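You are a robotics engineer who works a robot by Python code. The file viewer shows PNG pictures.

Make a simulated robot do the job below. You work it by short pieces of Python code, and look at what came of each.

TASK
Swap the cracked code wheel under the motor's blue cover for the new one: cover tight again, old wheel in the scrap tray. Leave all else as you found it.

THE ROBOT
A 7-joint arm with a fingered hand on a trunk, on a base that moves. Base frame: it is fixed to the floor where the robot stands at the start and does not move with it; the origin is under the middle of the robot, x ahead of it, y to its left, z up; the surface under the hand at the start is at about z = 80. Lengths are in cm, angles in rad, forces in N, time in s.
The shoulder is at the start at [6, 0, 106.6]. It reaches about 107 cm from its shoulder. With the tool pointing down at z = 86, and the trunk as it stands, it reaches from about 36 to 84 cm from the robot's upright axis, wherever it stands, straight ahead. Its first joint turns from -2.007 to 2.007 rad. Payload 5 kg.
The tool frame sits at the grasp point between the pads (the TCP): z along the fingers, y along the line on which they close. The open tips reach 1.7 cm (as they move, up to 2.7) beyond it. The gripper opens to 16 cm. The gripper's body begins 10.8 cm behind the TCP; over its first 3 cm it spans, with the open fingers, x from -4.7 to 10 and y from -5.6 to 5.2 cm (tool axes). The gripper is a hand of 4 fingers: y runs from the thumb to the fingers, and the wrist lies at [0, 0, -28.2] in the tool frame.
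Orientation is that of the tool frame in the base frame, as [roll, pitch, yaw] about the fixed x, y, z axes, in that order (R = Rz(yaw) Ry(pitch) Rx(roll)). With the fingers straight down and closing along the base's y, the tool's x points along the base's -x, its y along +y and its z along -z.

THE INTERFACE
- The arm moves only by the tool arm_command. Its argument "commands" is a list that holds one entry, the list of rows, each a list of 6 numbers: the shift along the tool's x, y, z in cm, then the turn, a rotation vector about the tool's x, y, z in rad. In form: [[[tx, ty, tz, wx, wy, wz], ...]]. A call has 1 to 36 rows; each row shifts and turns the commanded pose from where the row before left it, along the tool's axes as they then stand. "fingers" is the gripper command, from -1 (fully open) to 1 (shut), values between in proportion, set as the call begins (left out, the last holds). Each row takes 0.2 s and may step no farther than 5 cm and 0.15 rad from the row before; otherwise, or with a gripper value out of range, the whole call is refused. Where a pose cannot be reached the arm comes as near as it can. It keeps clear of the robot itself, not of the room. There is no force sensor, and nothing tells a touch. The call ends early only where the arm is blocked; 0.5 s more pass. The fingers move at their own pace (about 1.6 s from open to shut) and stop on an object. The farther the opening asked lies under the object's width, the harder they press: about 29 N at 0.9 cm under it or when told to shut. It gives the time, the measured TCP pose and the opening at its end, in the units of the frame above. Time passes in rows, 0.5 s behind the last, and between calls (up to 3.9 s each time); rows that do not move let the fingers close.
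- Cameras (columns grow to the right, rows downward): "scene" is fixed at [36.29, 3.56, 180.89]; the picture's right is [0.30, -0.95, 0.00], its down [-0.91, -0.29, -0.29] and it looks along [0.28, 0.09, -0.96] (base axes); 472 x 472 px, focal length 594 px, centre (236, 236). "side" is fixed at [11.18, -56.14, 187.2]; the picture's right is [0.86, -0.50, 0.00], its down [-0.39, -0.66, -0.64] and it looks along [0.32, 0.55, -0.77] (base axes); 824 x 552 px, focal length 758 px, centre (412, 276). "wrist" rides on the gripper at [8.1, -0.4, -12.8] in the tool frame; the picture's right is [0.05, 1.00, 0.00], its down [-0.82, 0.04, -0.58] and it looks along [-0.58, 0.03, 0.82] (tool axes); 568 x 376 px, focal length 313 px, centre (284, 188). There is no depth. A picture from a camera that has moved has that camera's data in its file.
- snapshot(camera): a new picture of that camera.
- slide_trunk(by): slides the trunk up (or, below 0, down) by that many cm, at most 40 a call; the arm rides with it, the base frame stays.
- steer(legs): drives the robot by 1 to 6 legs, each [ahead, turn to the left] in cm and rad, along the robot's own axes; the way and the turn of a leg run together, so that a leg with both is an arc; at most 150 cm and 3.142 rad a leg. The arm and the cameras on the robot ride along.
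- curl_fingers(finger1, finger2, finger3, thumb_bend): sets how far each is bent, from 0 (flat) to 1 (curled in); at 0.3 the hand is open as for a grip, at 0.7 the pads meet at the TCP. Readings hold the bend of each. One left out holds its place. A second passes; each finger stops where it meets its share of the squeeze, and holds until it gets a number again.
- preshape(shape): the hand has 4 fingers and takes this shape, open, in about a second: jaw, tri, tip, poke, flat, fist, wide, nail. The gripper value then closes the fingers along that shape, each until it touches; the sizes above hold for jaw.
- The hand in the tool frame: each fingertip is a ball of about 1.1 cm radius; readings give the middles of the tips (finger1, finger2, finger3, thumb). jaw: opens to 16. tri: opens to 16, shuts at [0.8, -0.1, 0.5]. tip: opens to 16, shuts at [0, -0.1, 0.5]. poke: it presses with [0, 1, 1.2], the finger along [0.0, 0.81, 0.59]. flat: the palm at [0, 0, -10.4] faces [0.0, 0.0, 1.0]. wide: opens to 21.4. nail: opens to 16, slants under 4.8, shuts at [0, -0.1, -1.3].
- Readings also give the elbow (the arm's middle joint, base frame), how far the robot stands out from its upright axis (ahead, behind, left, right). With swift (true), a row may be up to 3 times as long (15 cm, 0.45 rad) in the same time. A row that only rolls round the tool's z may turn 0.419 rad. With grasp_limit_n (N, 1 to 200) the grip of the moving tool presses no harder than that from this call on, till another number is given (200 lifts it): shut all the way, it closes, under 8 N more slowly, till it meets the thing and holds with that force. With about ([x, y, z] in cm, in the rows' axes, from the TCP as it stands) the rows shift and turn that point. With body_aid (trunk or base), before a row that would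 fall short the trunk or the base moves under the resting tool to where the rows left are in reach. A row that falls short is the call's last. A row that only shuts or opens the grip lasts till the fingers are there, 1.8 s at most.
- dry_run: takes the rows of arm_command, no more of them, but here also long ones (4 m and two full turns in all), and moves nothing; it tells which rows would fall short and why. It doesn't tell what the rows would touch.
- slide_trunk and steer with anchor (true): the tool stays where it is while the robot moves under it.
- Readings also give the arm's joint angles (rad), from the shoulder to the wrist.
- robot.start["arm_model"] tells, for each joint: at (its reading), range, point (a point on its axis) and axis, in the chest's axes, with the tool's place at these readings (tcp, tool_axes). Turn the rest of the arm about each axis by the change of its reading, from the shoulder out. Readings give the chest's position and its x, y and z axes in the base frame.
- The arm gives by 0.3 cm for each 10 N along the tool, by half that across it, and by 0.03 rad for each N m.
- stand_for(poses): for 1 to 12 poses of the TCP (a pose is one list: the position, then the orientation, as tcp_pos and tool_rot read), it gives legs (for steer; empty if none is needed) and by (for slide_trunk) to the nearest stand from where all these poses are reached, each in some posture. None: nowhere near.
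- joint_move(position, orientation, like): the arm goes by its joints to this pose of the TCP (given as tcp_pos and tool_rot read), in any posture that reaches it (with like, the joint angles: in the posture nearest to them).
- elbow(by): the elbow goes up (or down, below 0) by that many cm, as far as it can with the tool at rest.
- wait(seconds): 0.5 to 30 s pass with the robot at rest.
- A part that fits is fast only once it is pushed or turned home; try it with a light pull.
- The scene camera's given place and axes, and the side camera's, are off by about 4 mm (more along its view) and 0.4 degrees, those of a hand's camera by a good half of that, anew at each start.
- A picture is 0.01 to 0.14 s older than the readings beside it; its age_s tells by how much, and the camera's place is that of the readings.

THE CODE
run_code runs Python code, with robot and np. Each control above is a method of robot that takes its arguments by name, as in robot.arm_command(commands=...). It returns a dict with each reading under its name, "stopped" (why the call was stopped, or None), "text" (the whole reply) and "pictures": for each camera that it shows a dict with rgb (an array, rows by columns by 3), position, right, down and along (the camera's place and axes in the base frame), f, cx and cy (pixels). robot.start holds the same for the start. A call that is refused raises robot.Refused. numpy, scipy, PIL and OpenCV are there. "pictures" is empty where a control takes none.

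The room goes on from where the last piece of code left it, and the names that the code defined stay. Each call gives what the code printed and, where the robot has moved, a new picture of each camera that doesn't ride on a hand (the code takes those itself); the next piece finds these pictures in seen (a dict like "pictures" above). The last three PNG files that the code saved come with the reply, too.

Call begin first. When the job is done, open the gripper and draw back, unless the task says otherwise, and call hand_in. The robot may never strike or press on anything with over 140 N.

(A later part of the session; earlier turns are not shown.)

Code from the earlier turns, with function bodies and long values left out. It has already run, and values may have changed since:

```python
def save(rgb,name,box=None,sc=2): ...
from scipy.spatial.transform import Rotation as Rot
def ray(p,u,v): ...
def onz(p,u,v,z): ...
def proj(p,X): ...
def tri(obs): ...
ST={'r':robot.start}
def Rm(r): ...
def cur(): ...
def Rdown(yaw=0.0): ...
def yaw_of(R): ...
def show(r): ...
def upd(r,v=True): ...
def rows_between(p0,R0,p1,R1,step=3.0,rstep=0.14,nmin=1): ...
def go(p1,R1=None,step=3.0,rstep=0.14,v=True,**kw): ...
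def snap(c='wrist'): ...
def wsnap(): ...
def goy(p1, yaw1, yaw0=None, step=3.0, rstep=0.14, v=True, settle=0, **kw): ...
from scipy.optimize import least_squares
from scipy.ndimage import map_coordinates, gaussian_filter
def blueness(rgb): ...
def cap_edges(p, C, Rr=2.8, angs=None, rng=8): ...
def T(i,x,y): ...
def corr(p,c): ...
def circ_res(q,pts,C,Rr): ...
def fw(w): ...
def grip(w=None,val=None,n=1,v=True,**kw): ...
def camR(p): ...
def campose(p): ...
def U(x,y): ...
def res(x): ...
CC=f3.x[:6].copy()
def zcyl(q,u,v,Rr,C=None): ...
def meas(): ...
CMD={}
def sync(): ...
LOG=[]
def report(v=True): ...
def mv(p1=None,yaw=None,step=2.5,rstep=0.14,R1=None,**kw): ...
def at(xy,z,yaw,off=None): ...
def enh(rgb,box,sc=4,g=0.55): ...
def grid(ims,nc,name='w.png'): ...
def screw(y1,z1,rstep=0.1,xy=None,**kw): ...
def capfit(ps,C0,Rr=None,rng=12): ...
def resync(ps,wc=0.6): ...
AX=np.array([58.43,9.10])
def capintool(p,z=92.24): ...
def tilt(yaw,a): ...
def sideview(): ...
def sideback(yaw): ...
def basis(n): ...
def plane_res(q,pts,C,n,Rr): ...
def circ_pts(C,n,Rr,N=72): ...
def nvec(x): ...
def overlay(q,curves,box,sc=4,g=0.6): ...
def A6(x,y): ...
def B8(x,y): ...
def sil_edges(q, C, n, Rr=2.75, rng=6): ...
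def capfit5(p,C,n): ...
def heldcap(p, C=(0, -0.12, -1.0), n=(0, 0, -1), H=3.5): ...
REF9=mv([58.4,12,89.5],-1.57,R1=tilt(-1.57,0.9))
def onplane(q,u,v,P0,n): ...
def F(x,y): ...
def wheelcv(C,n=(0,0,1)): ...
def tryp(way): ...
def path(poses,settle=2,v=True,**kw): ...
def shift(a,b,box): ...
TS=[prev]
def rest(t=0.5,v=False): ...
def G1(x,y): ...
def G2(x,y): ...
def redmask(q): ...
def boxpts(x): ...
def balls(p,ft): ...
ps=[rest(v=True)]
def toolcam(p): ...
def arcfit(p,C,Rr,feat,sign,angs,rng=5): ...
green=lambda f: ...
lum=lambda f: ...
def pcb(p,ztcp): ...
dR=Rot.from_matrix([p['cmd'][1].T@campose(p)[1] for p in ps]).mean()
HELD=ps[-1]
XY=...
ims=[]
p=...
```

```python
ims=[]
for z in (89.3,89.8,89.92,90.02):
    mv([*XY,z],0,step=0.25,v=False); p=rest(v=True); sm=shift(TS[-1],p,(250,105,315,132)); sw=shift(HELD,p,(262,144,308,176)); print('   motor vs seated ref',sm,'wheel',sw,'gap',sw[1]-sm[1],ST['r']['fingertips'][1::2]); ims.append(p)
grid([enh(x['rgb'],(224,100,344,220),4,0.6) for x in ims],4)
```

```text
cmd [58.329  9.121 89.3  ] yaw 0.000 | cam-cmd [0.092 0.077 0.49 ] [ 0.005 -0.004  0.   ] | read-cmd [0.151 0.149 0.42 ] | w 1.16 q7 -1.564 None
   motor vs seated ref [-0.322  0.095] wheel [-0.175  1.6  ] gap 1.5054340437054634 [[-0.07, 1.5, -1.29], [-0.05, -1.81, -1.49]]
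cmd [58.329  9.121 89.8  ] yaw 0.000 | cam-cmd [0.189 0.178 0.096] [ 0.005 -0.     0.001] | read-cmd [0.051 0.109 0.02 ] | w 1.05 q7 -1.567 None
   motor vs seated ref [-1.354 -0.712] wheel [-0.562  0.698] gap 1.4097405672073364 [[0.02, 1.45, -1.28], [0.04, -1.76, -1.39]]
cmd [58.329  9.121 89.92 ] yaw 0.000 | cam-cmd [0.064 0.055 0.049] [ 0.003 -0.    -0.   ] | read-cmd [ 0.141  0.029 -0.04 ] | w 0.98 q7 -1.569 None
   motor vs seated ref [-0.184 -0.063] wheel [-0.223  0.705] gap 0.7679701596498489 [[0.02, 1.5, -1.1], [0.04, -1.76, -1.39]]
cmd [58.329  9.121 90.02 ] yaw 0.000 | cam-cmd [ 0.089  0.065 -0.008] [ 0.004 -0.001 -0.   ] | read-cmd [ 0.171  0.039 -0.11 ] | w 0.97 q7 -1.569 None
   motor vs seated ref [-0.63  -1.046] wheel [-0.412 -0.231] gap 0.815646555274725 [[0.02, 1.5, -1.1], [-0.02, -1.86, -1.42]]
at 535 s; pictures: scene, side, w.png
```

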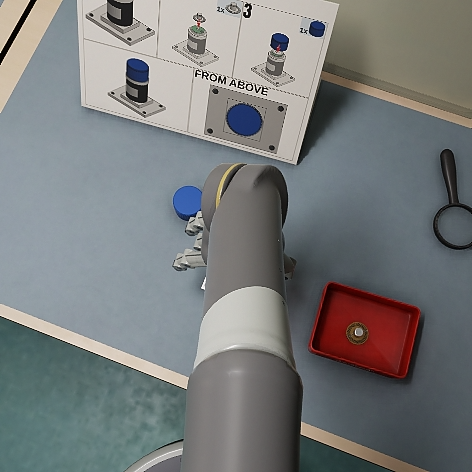

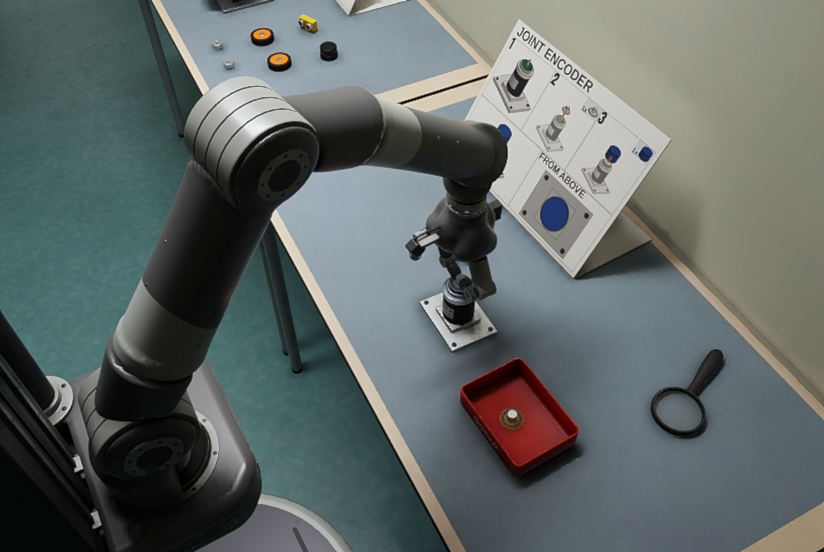

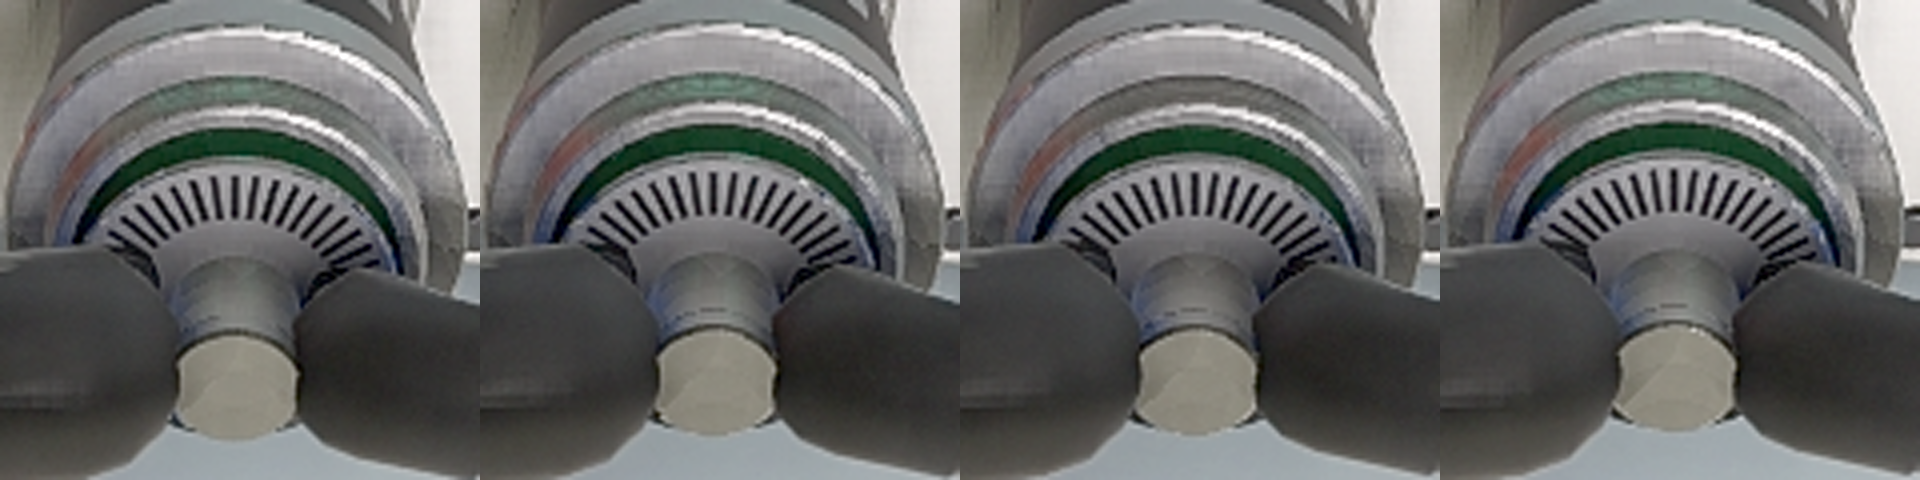

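```python
ims=[]
for z in (90.1,90.17,89.45,89.88):
    mv([*XY,z],0,step=0.25,v=False); p=rest(v=True); sm=shift(TS[-1],p,(250,105,315,132)); sw=shift(HELD,p,(262,144,308,176)); print('   motor vs seated ref',sm,'wheel',sw,'gap',sw[1]-sm[1],ST['r']['fingertips'][1::2]); ims.append(p)
grid([enh(x['rgb'],(224,100,344,220),4,0.6) for x in ims],4)
```

```text
cmd [58.329  9.121 90.1  ] yaw 0.000 | cam-cmd [0.058 0.018 0.005] [ 0.004 -0.    -0.   ] | read-cmd [ 0.061  0.159 -0.19 ] | w 0.87 q7 -1.571 None
   motor vs seated ref [ 0.095 -2.144] wheel [-0.016 -1.679] gap 0.4651285409927368 [[0.02, 1.5, -1.1], [0.06, -1.76, -1.42]]
cmd [58.329  9.121 90.17 ] yaw 0.000 | cam-cmd [ 0.06   0.02  -0.064] [ 0.004 -0.    -0.   ] | read-cmd [ 0.071  0.169 -0.26 ] | w 0.87 q7 -1.571 None
   motor vs seated ref [ 0.113 -2.179] wheel [-0.051 -1.715] gap 0.46372072398662567 [[0.02, 1.5, -1.1], [0.06, -1.76, -1.42]]
cmd [58.329  9.121 89.45 ] yaw 0.000 | cam-cmd [ 0.118 -0.069  0.477] [ 0.005 -0.004 -0.001] | read-cmd [0.111 0.059 0.19 ] | w 1.08 q7 -1.566 None
   motor vs seated ref [-0.336 -0.744] wheel [0.305 0.777] gap 1.5203959047794342 [[-0.09, 1.43, -1.19], [0.06, -1.76, -1.42]]
cmd [58.329  9.121 89.88 ] yaw 0.000 | cam-cmd [ 0.102 -0.042 -0.019] [ 0.004  0.    -0.   ] | read-cmd [ 0.031 -0.031 -0.09 ] | w 1.03 q7 -1.569 None
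   motor vs seated ref [-0.086 -0.799] wheel [0.685 0.246] gap 1.0444305688142776 [[-0.09, 1.43, -1.19], [0.06, -1.76, -1.42]]
at 540 s; pictures: scene, side, w.png
```

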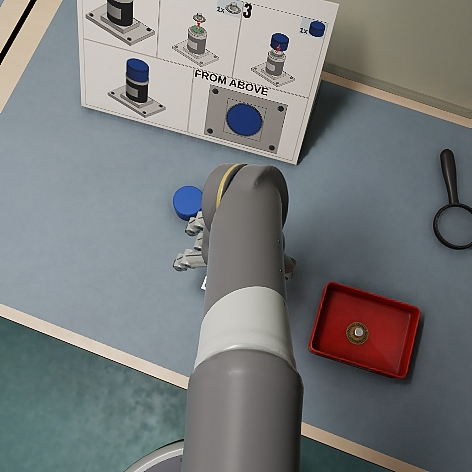

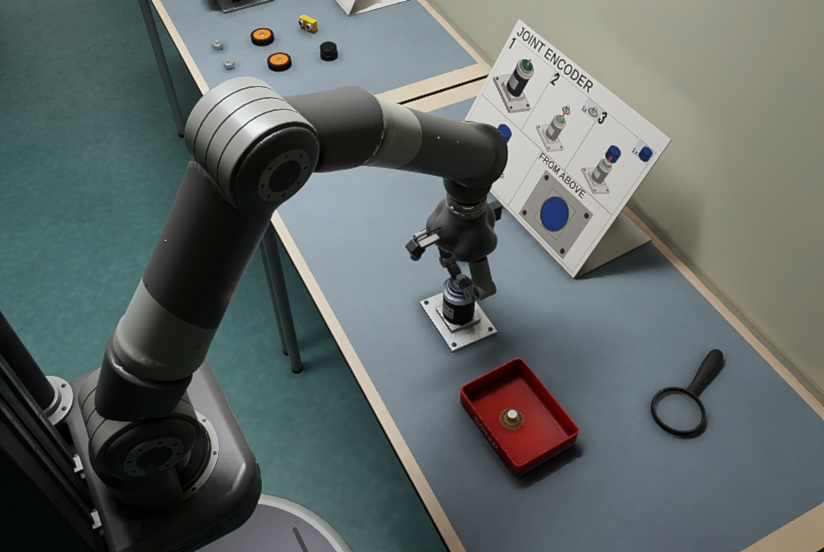

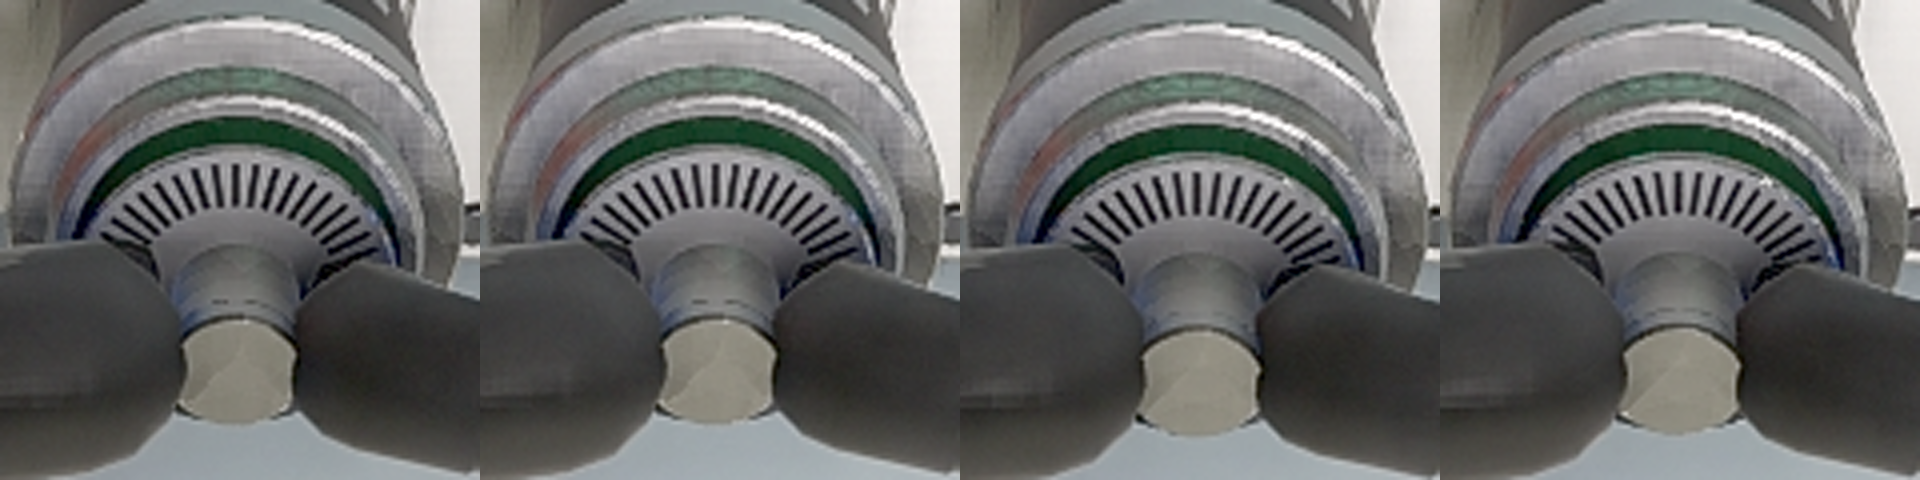

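```python
mv([*XY,89.97],0,v=False)
grip(2.6,n=3,v=False); grip(5.5,n=2,v=False)
a=mv([*XY,94],0,step=1)
mv([*XY,101],0,v=False)
grip(12,n=2,v=False)
mv([58.4,20,102],-1.57,v=False)
mv([58.4,16,94],-1.57,R1=tilt(-1.57,0.6),v=False)
mv([58.4,12,89.5],-1.57,R1=tilt(-1.57,0.9),v=False); N9=rest(v=True)
grid([enh(REF9['rgb'],(224,130,344,250),8,0.7),enh(N9['rgb'],(224,130,344,250),8,0.7)],2,'a.png')
grid([enh(a['rgb'],(214,70,354,210),6,0.7)],1,'b.png')
mv([58.4,16,94],-1.57,R1=tilt(-1.57,0.6),v=False)
mv([58.4,20,102],-1.57,v=False)
```

```text
cmd [58.329  9.121 94.   ] yaw 0.000 | cam-cmd [0.068 0.004 0.172] [ 0.004 -0.001  0.001] | read-cmd [ 0.131 -0.011  0.03 ] | w 5.32 q7 -1.62 None
cmd [58.4 12.  89.5] yaw -1.570 | cam-cmd [-0.019  0.086  0.043] [ 0.006  0.005 -0.002] | read-cmd [ 0.1   0.04 -0.03] | w 11.95 q7 0.307 None
at 557 s; pictures: scene, side, a.png, b.png
```

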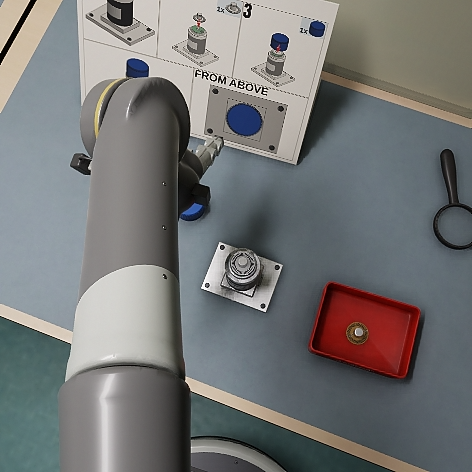

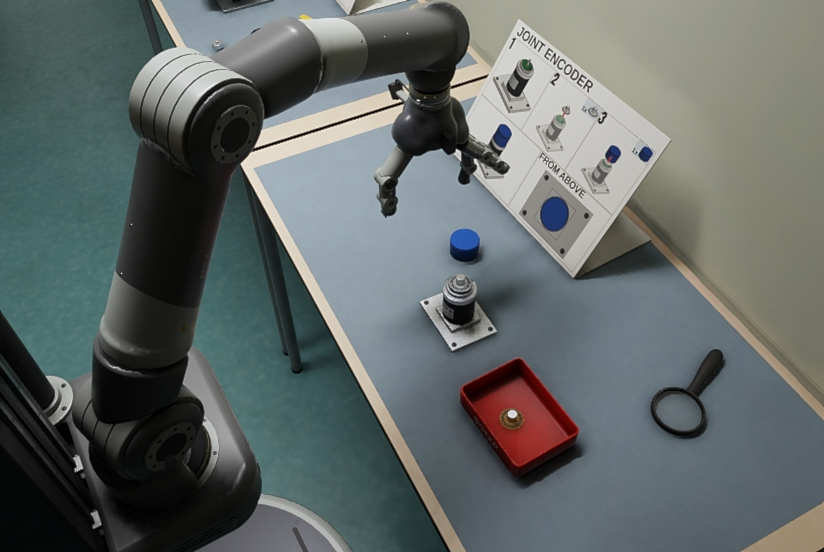

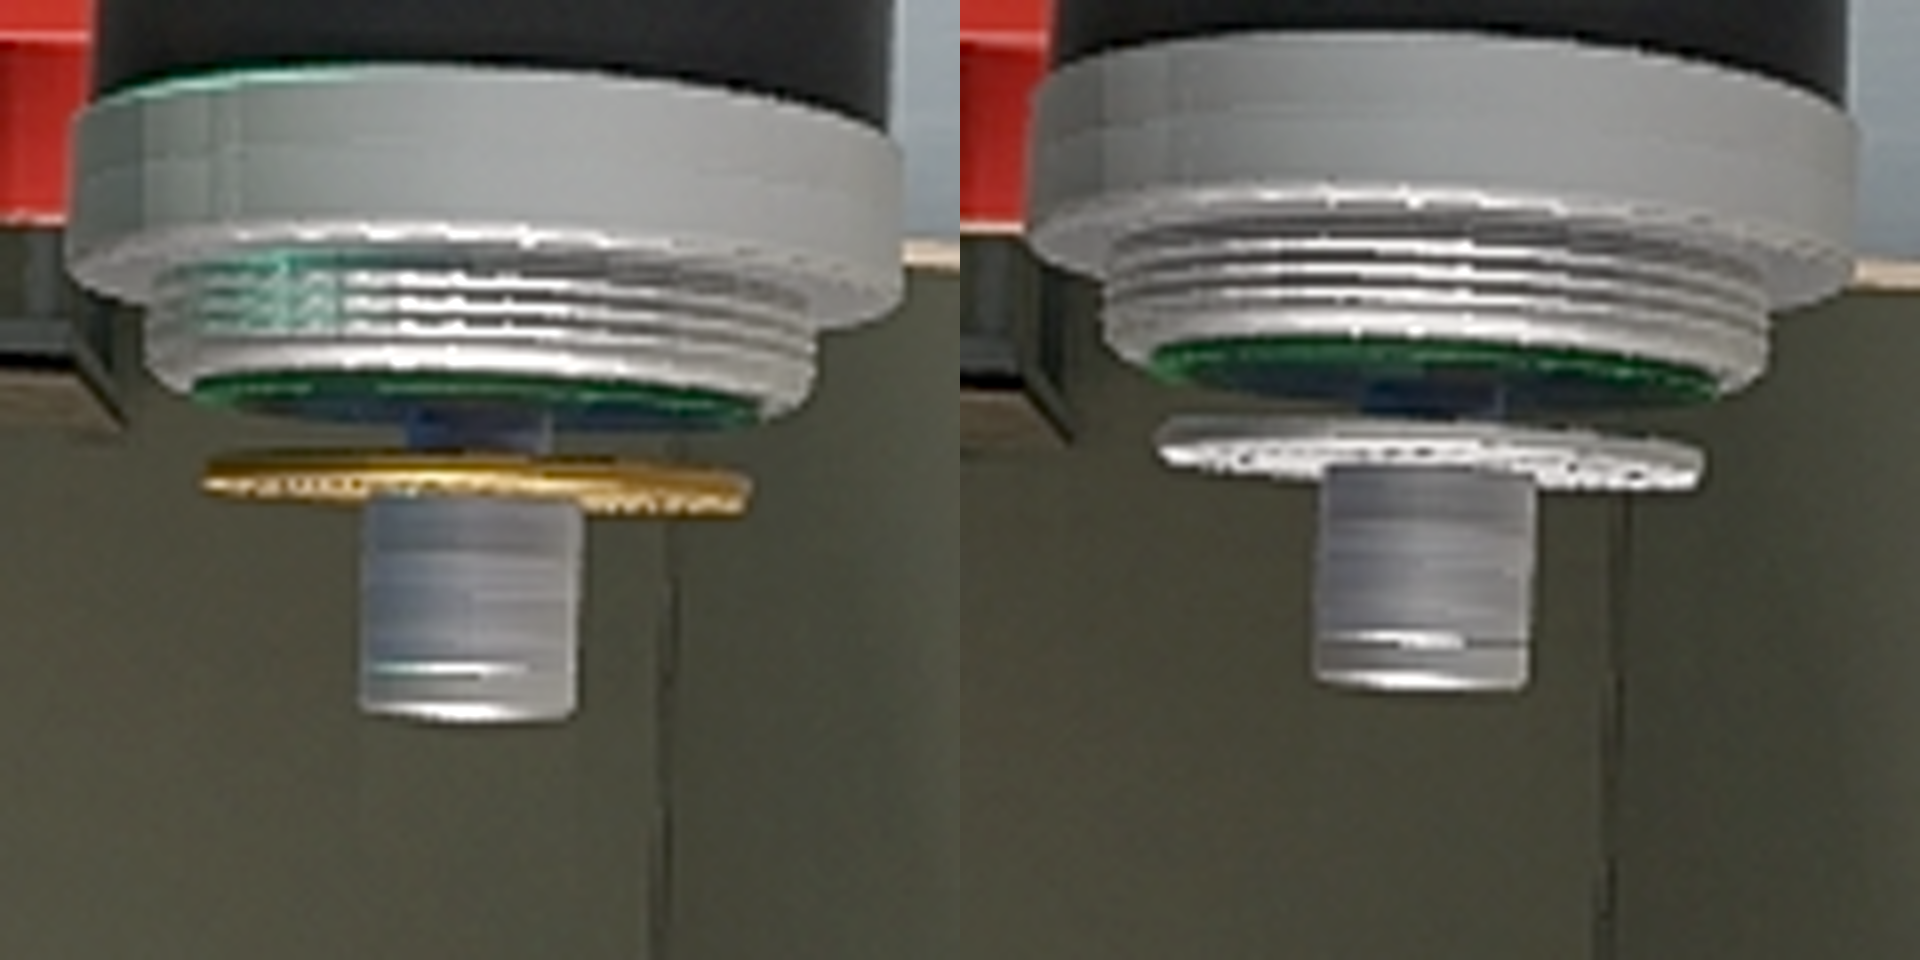

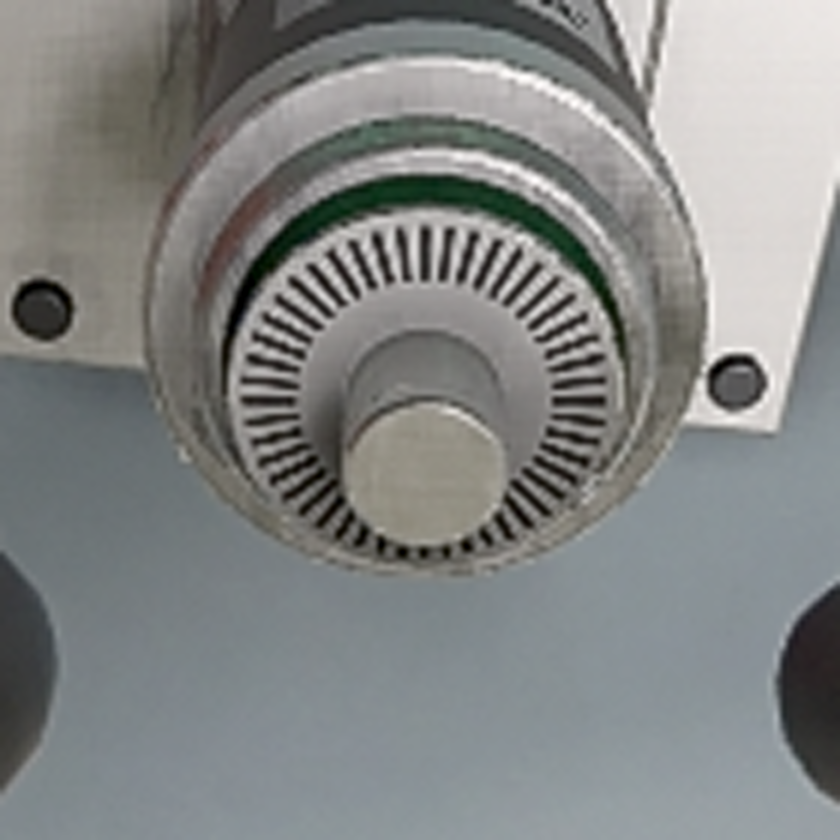

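```python
upd(robot.preshape(shape='tip'),False)
grip(9,n=2,v=False,grasp_limit_n=8)
CP=np.array([68.25,22.0])
ps=[]
for y,z in [(-1.57,90),(-2.8,89),(0.9,89),(0,87)]:
    if not ps: mv([*CP,100],y,v=False)
    mv([*CP,z],y,v=False); ps.append(rest(v=True))
c,e=capfit(ps,np.r_[CP,83.5]); print(c,e)
for p in ps: print(capfit([p],c))
resync(ps)
CP=c[:2].copy()
grid([overlay(corr(x,CC),[circ_pts(c,[0,0,1],2.75),circ_pts(c-[0,0,3.5],[0,0,1],2.7)],(214,60,354,210),3) for x in ps],4)
```

```text
cmd [68.25 22.   90.  ] yaw -1.570 | cam-cmd [ 0.112 -0.099 -0.014] [-0.002  0.002  0.001] | read-cmd [ 0.14 -0.02 -0.01] | w 9.06 q7 0.003 None
cmd [68.25 22.   89.  ] yaw -2.800 | cam-cmd [0.176 0.014 0.028] [ 0.002  0.002 -0.001] | read-cmd [0.28 0.17 0.02] | w 9.06 q7 1.11 None
cmd [68.25 22.   89.  ] yaw 0.900 | cam-cmd [0.049 0.062 0.082] [-0.  0. -0.] | read-cmd [0.3  0.17 0.04] | w 9.06 q7 -2.265 None
cmd [68.25 22.   87.  ] yaw 0.000 | cam-cmd [0.066 0.043 0.08 ] [ 0.     0.004 -0.003] | read-cmd [ 0.15  0.04 -0.04] | w 9.06 q7 -1.41 None
[68.144 21.948 83.4  ] 0.46303709236122476
(array([68.127, 21.946, 83.476]), np.float64(0.24105829106589446))
(array([68.234, 21.98 , 83.487]), np.float64(0.08969240661321014))
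(array([68.056, 22.022, 83.419]), np.float64(0.06912099067379733))
(array([67.971, 21.949, 83.645]), np.float64(0.12074747665693907))
resync [0.148 0.039 0.027] [0.001 0.    0.001]
at 575 s; pictures: scene, side, w.png
```

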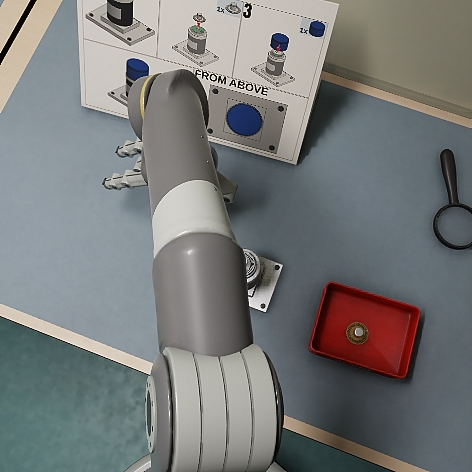

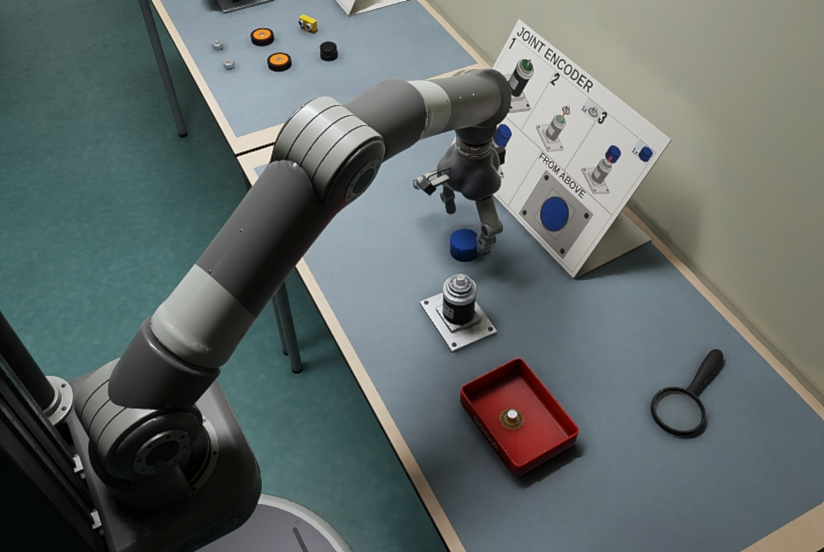

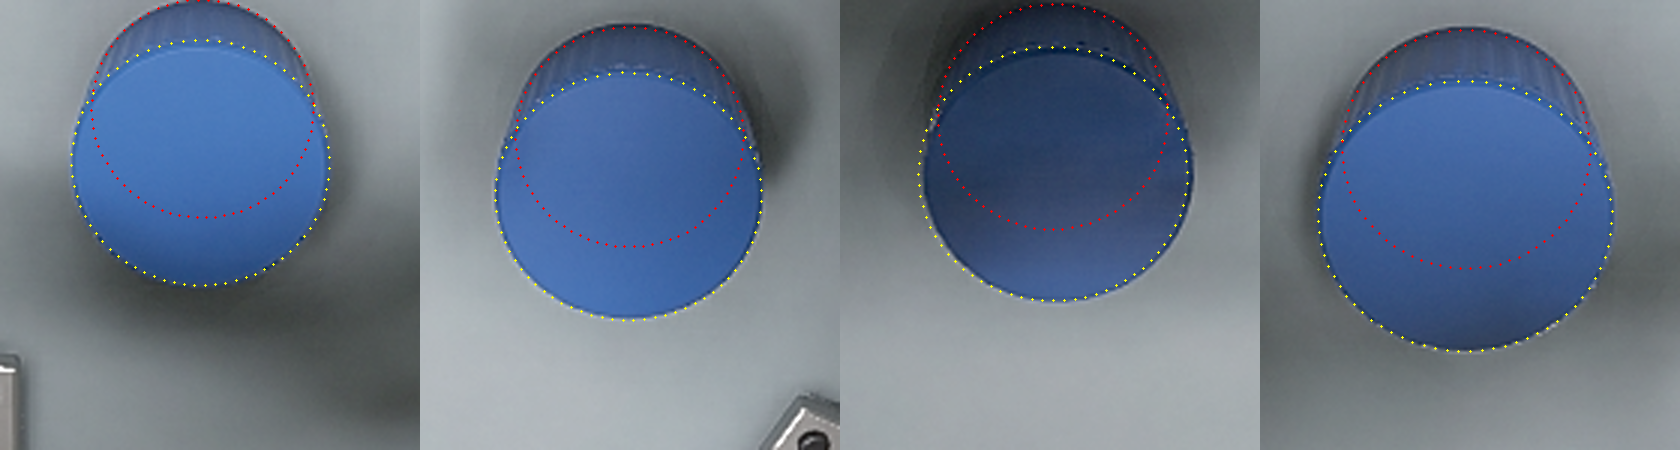

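```python
ROLL=Rot.from_rotvec([-0.04,0,0]).as_matrix(); PIN=np.array([0,-0.15,0.5])
def cpose(xy,zp,yaw,lean=None):
    R=Rdown(yaw)@(ROLL if lean is None else lean); return np.r_[xy[0],xy[1],zp]-R@PIN,R
def cmv(xy,zp,yaw,**kw):
    P,R=cpose(xy,zp,yaw); return mv(P,yaw,R1=R,**kw)
def cappose(p,x0=None,v=True):
    # pose of the cover in the tool frame: top centre, and up-axis
    q=toolcam(p); b=gaussian_filter(blueness(p['rgb']),0.5)
    x=np.array([0,-0.15,-1.0,0,-0.04]) if x0 is None else np.array(x0); rng=7
    def up(x): n=np.array([x[3],x[4],-1.]); return n/np.linalg.norm(n)
    def edges(C,n,Rr,angs,rng):
        a=np.cross([0,1,0],-n); a/=np.linalg.norm(a); bb=np.cross(-n,a); c=proj(q,C); out=[]
        for t in angs:
            e=proj(q,C+Rr*(np.cos(t)*a+np.sin(t)*bb)); d=(e-c)/np.linalg.norm(e-c)
            s_=np.arange(-rng,rng,0.1); P=e+s_[:,None]*d
            g=gaussian_filter(np.gradient(map_coordinates(b,[P[:,1]-0.5,P[:,0]-0.5],order=1)),4); out.append(P[np.argmin(g)])
        return np.array(out)
    for it in range(2):
        n=up(x); e1=edges(x[:3],n,2.75,np.pi+np.linspace(-1.15,1.15,25),rng); e2=edges(x[:3]-3.5*n,n,2.7,np.linspace(-0.95,0.95,21),rng)
        f=least_squares(lambda x:np.r_[plane_res(q,e1,x[:3],up(x),2.75),plane_res(q,e2,x[:3]-3.5*up(x),up(x),2.7),(x[2]+1.0)/0.05*0.3],x,loss='soft_l1',f_scale=0.3); x=f.x; rng=3
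    if v: print('   cap top',x[:3],'lean',x[3:],'bottom',x[:3]-3.5*up(x),'res %.2f'%np.median(np.abs(f.fun)))
    return x,[circ_pts(x[:3],up(x),2.75),circ_pts(x[:3]-3.5*up(x),up(x),2.7)]
cmv(CP,81.95,0,step=1.2,v=False); a=rest(v=True); xa,cva=cappose(a)
grip(6.2,n=2,v=False,grasp_limit_n=8); grip(val=1,n=6,grasp_limit_n=8); b=rest(v=True); xb,cvb=cappose(b)
cmv(CP,85,0,step=0.8,v=False); c=rest(v=True); xc,cvc=cappose(c)
grid([overlay(toolcam(x),cv_,(194,80,374,250),3.5) for x,cv_ in ((a,cva),(b,cvb),(c,cvc))],3)
```

```text
cmd [68.144 22.078 82.456] yaw 0.000 | cam-cmd [-0.063  0.063 -0.101] [ 0.002 -0.    -0.001] | read-cmd [-0.044  0.132 -0.196] | w 9.06 q7 -1.358 None
   cap top [-0.028 -0.136 -1.067] lean [-0.017  0.03 ] bottom [ 0.031 -0.241  2.431] res 0.16
t 580.1 pos [68.11, 22.21, 82.25] yaw -0.001 zax [ 0.     0.042 -0.999] w 4.99 stop None
   q [-0.082, 0.862, 0.391, 1.358, -0.618, 1.133, -1.358] bend [0.25, 0.58, 0.18, 0.57] 
   tips [[3.0, 9.52, 0.32], [0.01, 3.37, 0.64], [-3.03, 10.36, 0.07], [0.04, -3.78, 0.38]]
cmd [68.144 22.078 82.456] yaw 0.000 | cam-cmd [-0.063  0.052 -0.111] [ 0.002 -0.    -0.001] | read-cmd [-0.034  0.132 -0.206] | w 4.99 q7 -1.358 None
   cap top [ 0.012 -0.049 -1.153] lean [-0.003  0.023] bottom [ 0.021 -0.13   2.346] res 0.13
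cmd [68.144 22.078 85.506] yaw 0.000 | cam-cmd [-0.062  0.02  -0.122] [ 0.001 -0.    -0.001] | read-cmd [-0.084  0.092 -0.116] | w 4.99 q7 -1.388 None
   cap top [ 0.041 -0.024 -1.16 ] lean [0.005 0.032] bottom [ 0.023 -0.135  2.338] res 0.13
at 582 s; pictures: scene, side, w.png
```

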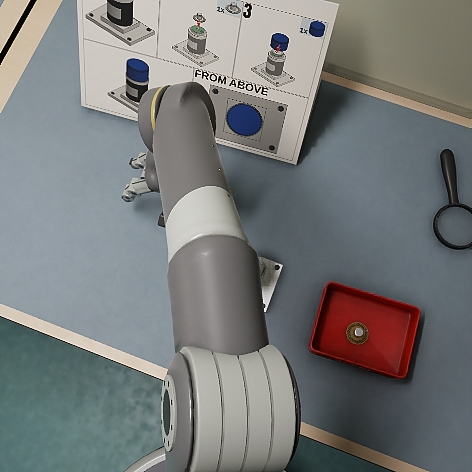

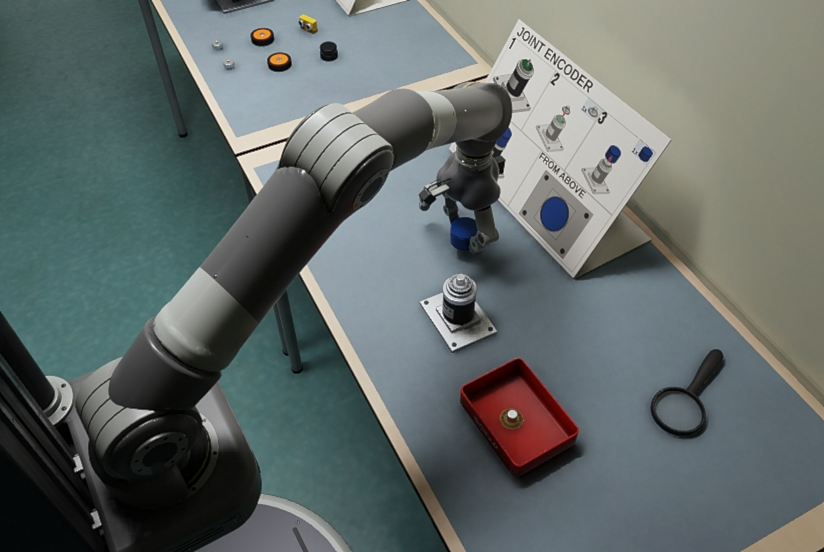

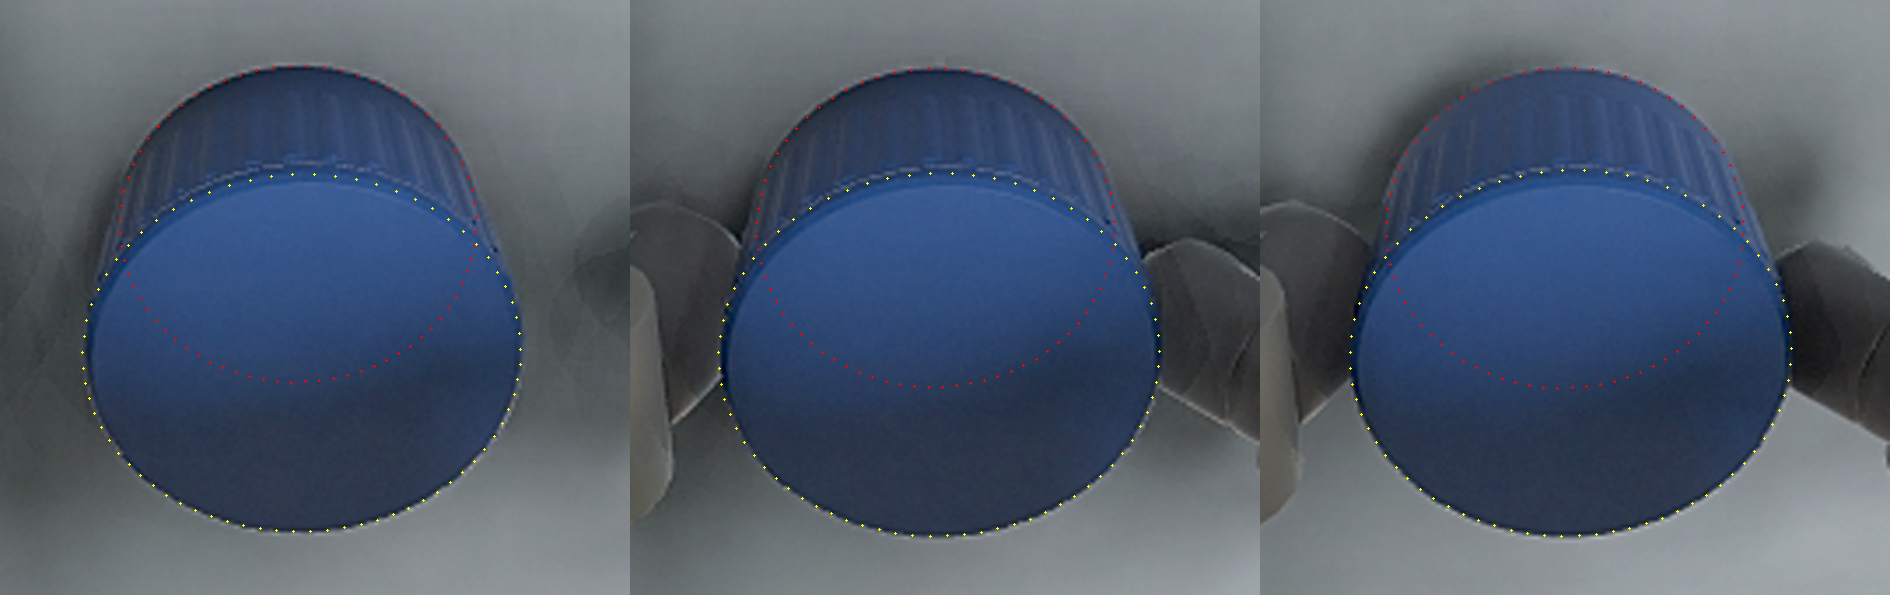

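```python
PIN=np.array([0.02,-0.08,0.5])
cmv(CP,98,0,step=1.5,v=False)
cmv(AX,98,1.0,step=1.5,rstep=0.1,v=False)
def levelcam(p,lean,pin):
    q=toolcam(p); q2=dict(q); q2['position']=lean@(q['position']-pin)
    for k in ('right','down','along'): q2[k]=lean@q[k]
    return q2
def arcfit2(q,C,Rr,feat,sign,angs,rng=5):
    b=gaussian_filter(feat(q['rgb'].astype(float)),0.5); C=np.array(C,float)
    for it in range(2):
        c=proj(q,C); pts=[]
        for a in angs:
            e=proj(q,C+Rr*np.array([np.cos(a),np.sin(a),0])); n=(e-c)/np.linalg.norm(e-c)
            t=np.arange(-rng,rng,0.1); P=e+t[:,None]*n
            g=gaussian_filter(np.gradient(map_coordinates(b,[P[:,1]-0.5,P[:,0]-0.5],order=1)),4)*sign
            pts.append(P[np.argmax(g)])
        f=least_squares(lambda x:circ_res(q,pts,np.r_[x,C[2]],Rr),C[:2],loss='soft_l1',f_scale=0.3); C[:2]=f.x; rng=2.5
    return C,round(float(np.median(np.abs(f.fun))),2)
def collar(q,z0): return arcfit2(q,[0,0,z0-87.55],2.93,lum,-1,np.linspace(-0.7,0.7,21),rng=4)
# bias check on earlier pictures, cover on the motor, hand open
for p in LOG:
    pc,Rc=p['cmd']
    if abs(Rc[2,2]+1)<1e-3 and np.linalg.norm(pc[:2]-AX)<0.3 and abs(pc[2]-91.15)<0.01 and blueness(p['rgb'])[180,280]>0.2:
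        q=levelcam(p,np.eye(3),np.zeros(3)); z=91.29
        print('%.1f'%yaw_of(Rc),collar(q,z),arcfit2(q,[0,-0.1,z-92.22],2.75,blueness,-1,np.pi+np.linspace(-1.1,1.1,21),rng=6))
ps=[]
for zp in (96,94.5,93.9):
    cmv(AX,zp,1.0,step=1,v=False); p=rest(v=True); ps.append(p); q=levelcam(p,ROLL,PIN)
    x,_=cappose(p); n=np.r_[x[3:],-1]; n/=np.linalg.norm(n)
    print('   collar',collar(q,zp),'cap top',ROLL@(x[:3]-PIN),'cap bottom',ROLL@(x[:3]-3.5*n-PIN))
grid([overlay(levelcam(p,ROLL,PIN),[circ_pts([0,0,zp-87.55],[0,0,1],2.93),circ_pts([0,0,zp-89.35],[0,0,1],2.35)],(194,50,374,250),3.5) for p,zp in zip(ps,(96,94.5,93.9))],3)
```

```text
-0.4 (array([-0.125, -0.061,  3.74 ]), 0.09) (array([-0.02 , -0.071, -0.93 ]), 0.26)
-1.8 (array([-0.041,  0.076,  3.74 ]), 0.13) (array([ 0.029,  0.067, -0.93 ]), 0.16)
3.1 (array([0.033, 0.05 , 3.74 ]), 0.12) (array([ 0.107,  0.042, -0.93 ]), 0.15)
1.7 (array([ 0.022, -0.139,  3.74 ]), 0.09) (array([ 0.102, -0.144, -0.93 ]), 0.2)
1.7 (array([-0.085, -0.1  ,  3.74 ]), 0.06) (array([-0.094, -0.107, -0.93 ]), 0.14)
cmd [58.39   9.149 96.503] yaw 1.000 | cam-cmd [-0.049  0.005 -0.065] [ 0.003 -0.002 -0.005] | read-cmd [-0.     0.001 -0.183] | w 4.99 q7 -2.564 None
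   cap top [ 0.204 -0.027 -1.222] lean [0.056 0.034] bottom [ 0.008 -0.147  2.271] res 0.17
   collar (array([-0.188, -0.085,  8.45 ]), 0.1) cap top [ 0.184 -0.016 -1.723] cap bottom [-0.012  0.004  1.772]
cmd [58.39   9.149 95.003] yaw 1.000 | cam-cmd [-0.034 -0.058 -0.079] [ 0.004 -0.002 -0.002] | read-cmd [-0.    -0.049 -0.193] | w 4.99 q7 -2.541 None
   cap top [ 0.059 -0.016 -1.169] lean [0.014 0.037] bottom [ 0.009 -0.146  2.328] res 0.17
   collar (array([-0.17 , -0.071,  6.95 ]), 0.13) cap top [ 0.039 -0.003 -1.67 ] cap bottom [-0.011  0.007  1.829]
cmd [58.39   9.149 94.403] yaw 1.000 | cam-cmd [-0.066 -0.042 -0.046] [ 0.002 -0.001 -0.003] | read-cmd [-0.02  -0.049 -0.183] | w 4.99 q7 -2.532 None
   cap top [ 0.717 -0.041 -1.549] lean [0.144 0.041] bottom [ 0.218 -0.183  1.913] res 0.37
   collar (array([-0.168, -0.065,  6.35 ]), 0.06) cap top [ 0.697 -0.043 -2.049] cap bottom [ 0.198 -0.047  1.416]
at 592 s; pictures: scene, side, w.png
```

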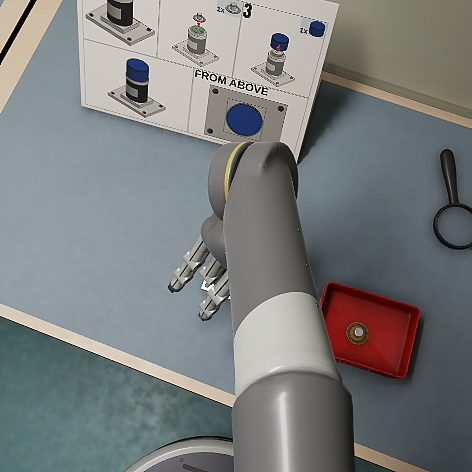

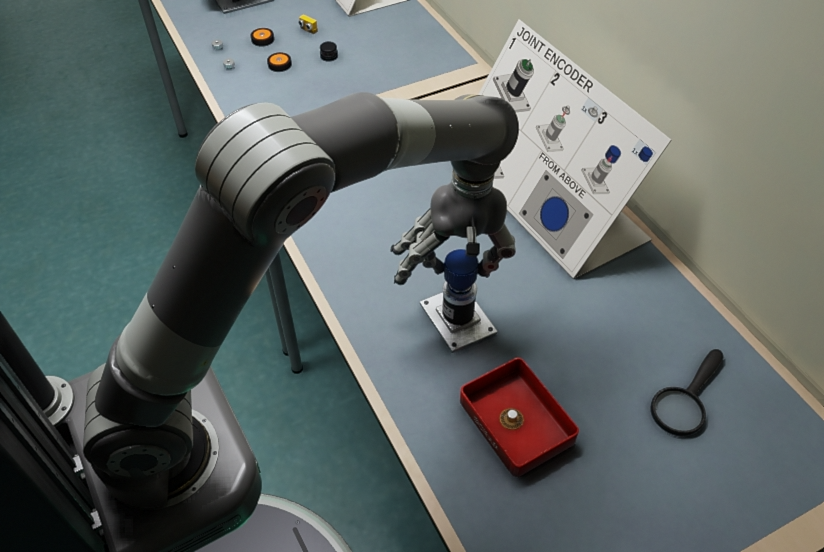

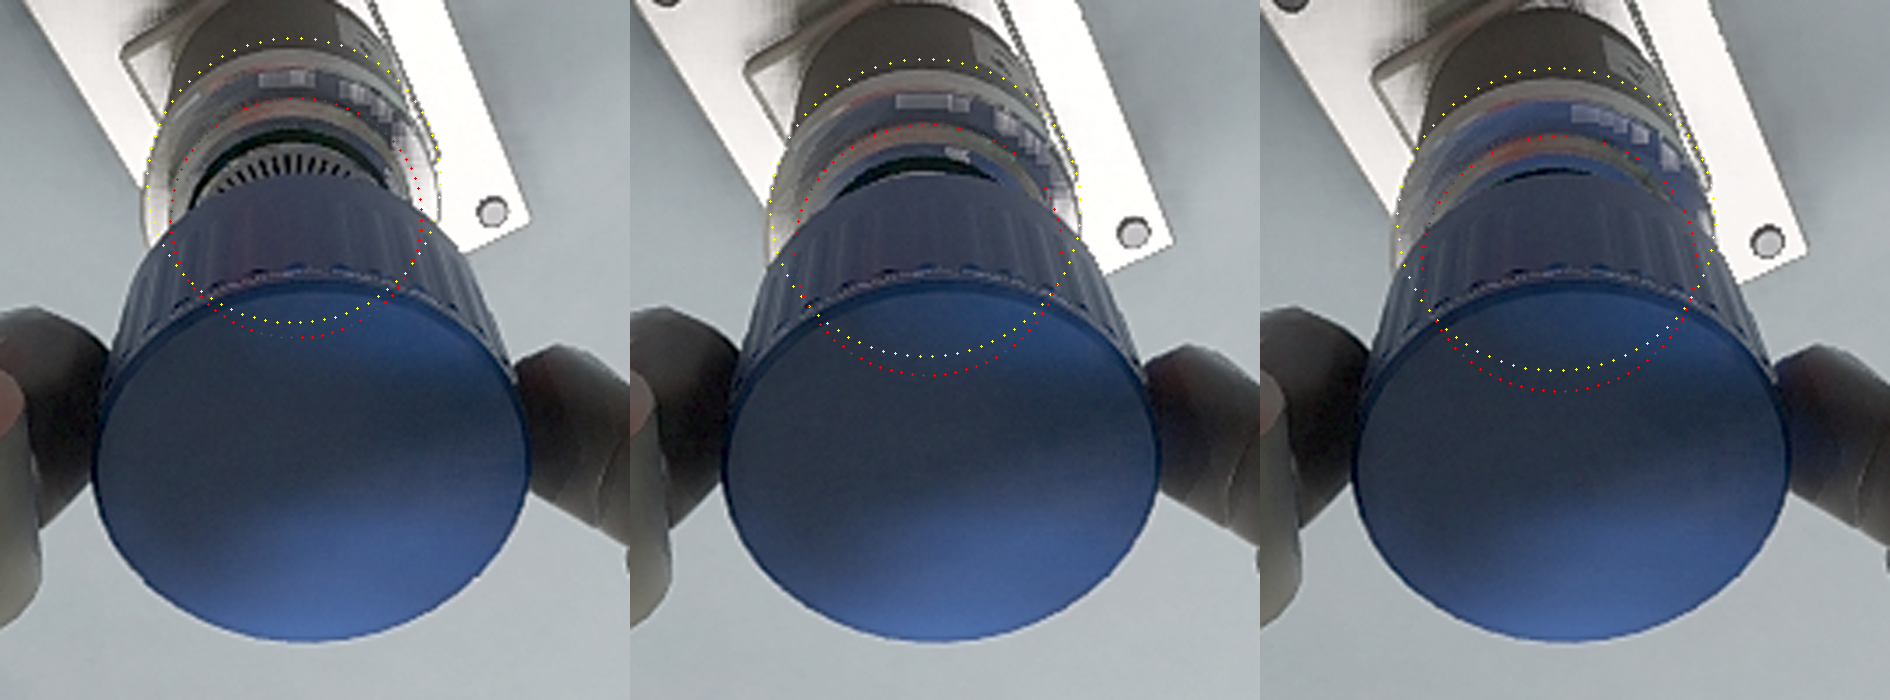

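```python
AXc=AX+np.array([0.085,0.0])
CAPH=ps[-1]
ims=[]
for zp in (92.6,91.7,91.45,91.3,91.15,91.0,90.85):
    cmv(AXc,zp,1.0,step=0.4,v=False); p=rest(v=True); q=levelcam(p,ROLL,PIN); ims.append(p)
    cl=collar(q,zp); s1=shift(CAPH,p,(235,205,330,245)); s2=shift(CAPH,p,(255,118,310,140)); print('   collar',cl,'cap far',s1,'cap near',s2)
    if np.abs(s1).max()>2.5: print('shifted'); break
grid([enh(x['rgb'],(204,50,364,250),3,0.55) for x in ims],4)
```

```text
cmd [58.475  9.149 93.103] yaw 1.000 | cam-cmd [-0.329  0.105  0.023] [ 0.004 -0.001 -0.001] | read-cmd [-0.155 -0.039 -0.183] | w 4.99 q7 -2.512 None
   collar (array([-0.122, -0.066,  5.05 ]), 0.12) cap far [ 0.011 -0.004] cap near [ 0.011 -0.001]
cmd [58.475  9.149 92.203] yaw 1.000 | cam-cmd [-0.029 -0.108 -0.071] [ 0.002 -0.001 -0.004] | read-cmd [-0.035 -0.029 -0.203] | w 4.99 q7 -2.501 None
   collar (array([-0.147,  0.021,  4.15 ]), 0.06) cap far [ 0.03  -0.009] cap near [-0.01   0.006]
cmd [58.475  9.149 91.953] yaw 1.000 | cam-cmd [-0.281  0.003 -0.014] [ 0.002 -0.001 -0.002] | read-cmd [-0.105 -0.069 -0.013] | w 4.99 q7 -2.498 None
   collar (array([-0.129,  0.023,  3.9  ]), 0.08) cap far [ 0.024 -0.008] cap near [-0.015  0.008]
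cmd [58.475  9.149 91.803] yaw 1.000 | cam-cmd [-0.08  -0.145 -0.026] [ 0.005 -0.003 -0.004] | read-cmd [-0.125 -0.019 -0.093] | w 4.99 q7 -2.494 None
   collar (array([-0.167, -0.016,  3.75 ]), 0.1) cap far [ 0.034 -0.009] cap near [-0.023  0.008]
cmd [58.475  9.149 91.653] yaw 1.000 | cam-cmd [-0.149 -0.107 -0.08 ] [ 0.003 -0.001 -0.004] | read-cmd [-0.135  0.031 -0.113] | w 4.99 q7 -2.492 None
   collar (array([-0.15 , -0.011,  3.6  ]), 0.11) cap far [0.232 0.029] cap near [ 0.169 -0.04 ]
cmd [58.475  9.149 91.503] yaw 1.000 | cam-cmd [-0.154 -0.102  0.05 ] [ 0.003 -0.003 -0.005] | read-cmd [ 0.075  0.051 -0.053] | w 4.99 q7 -2.491 None
   collar (array([-0.124, -0.011,  3.45 ]), 0.13) cap far [0.242 0.146] cap near [ 0.452 -0.907]
cmd [58.475  9.149 91.353] yaw 1.000 | cam-cmd [-0.241  0.028  0.078] [ 0.005 -0.004 -0.003] | read-cmd [-0.095  0.061 -0.183] | w 4.99 q7 -2.485 None
   collar (array([-0.08 , -0.011,  3.3  ]), 0.07) cap far [-0.233  0.749] cap near [-0.161  1.08 ]
at 601 s; pictures: scene, side, w.png
```

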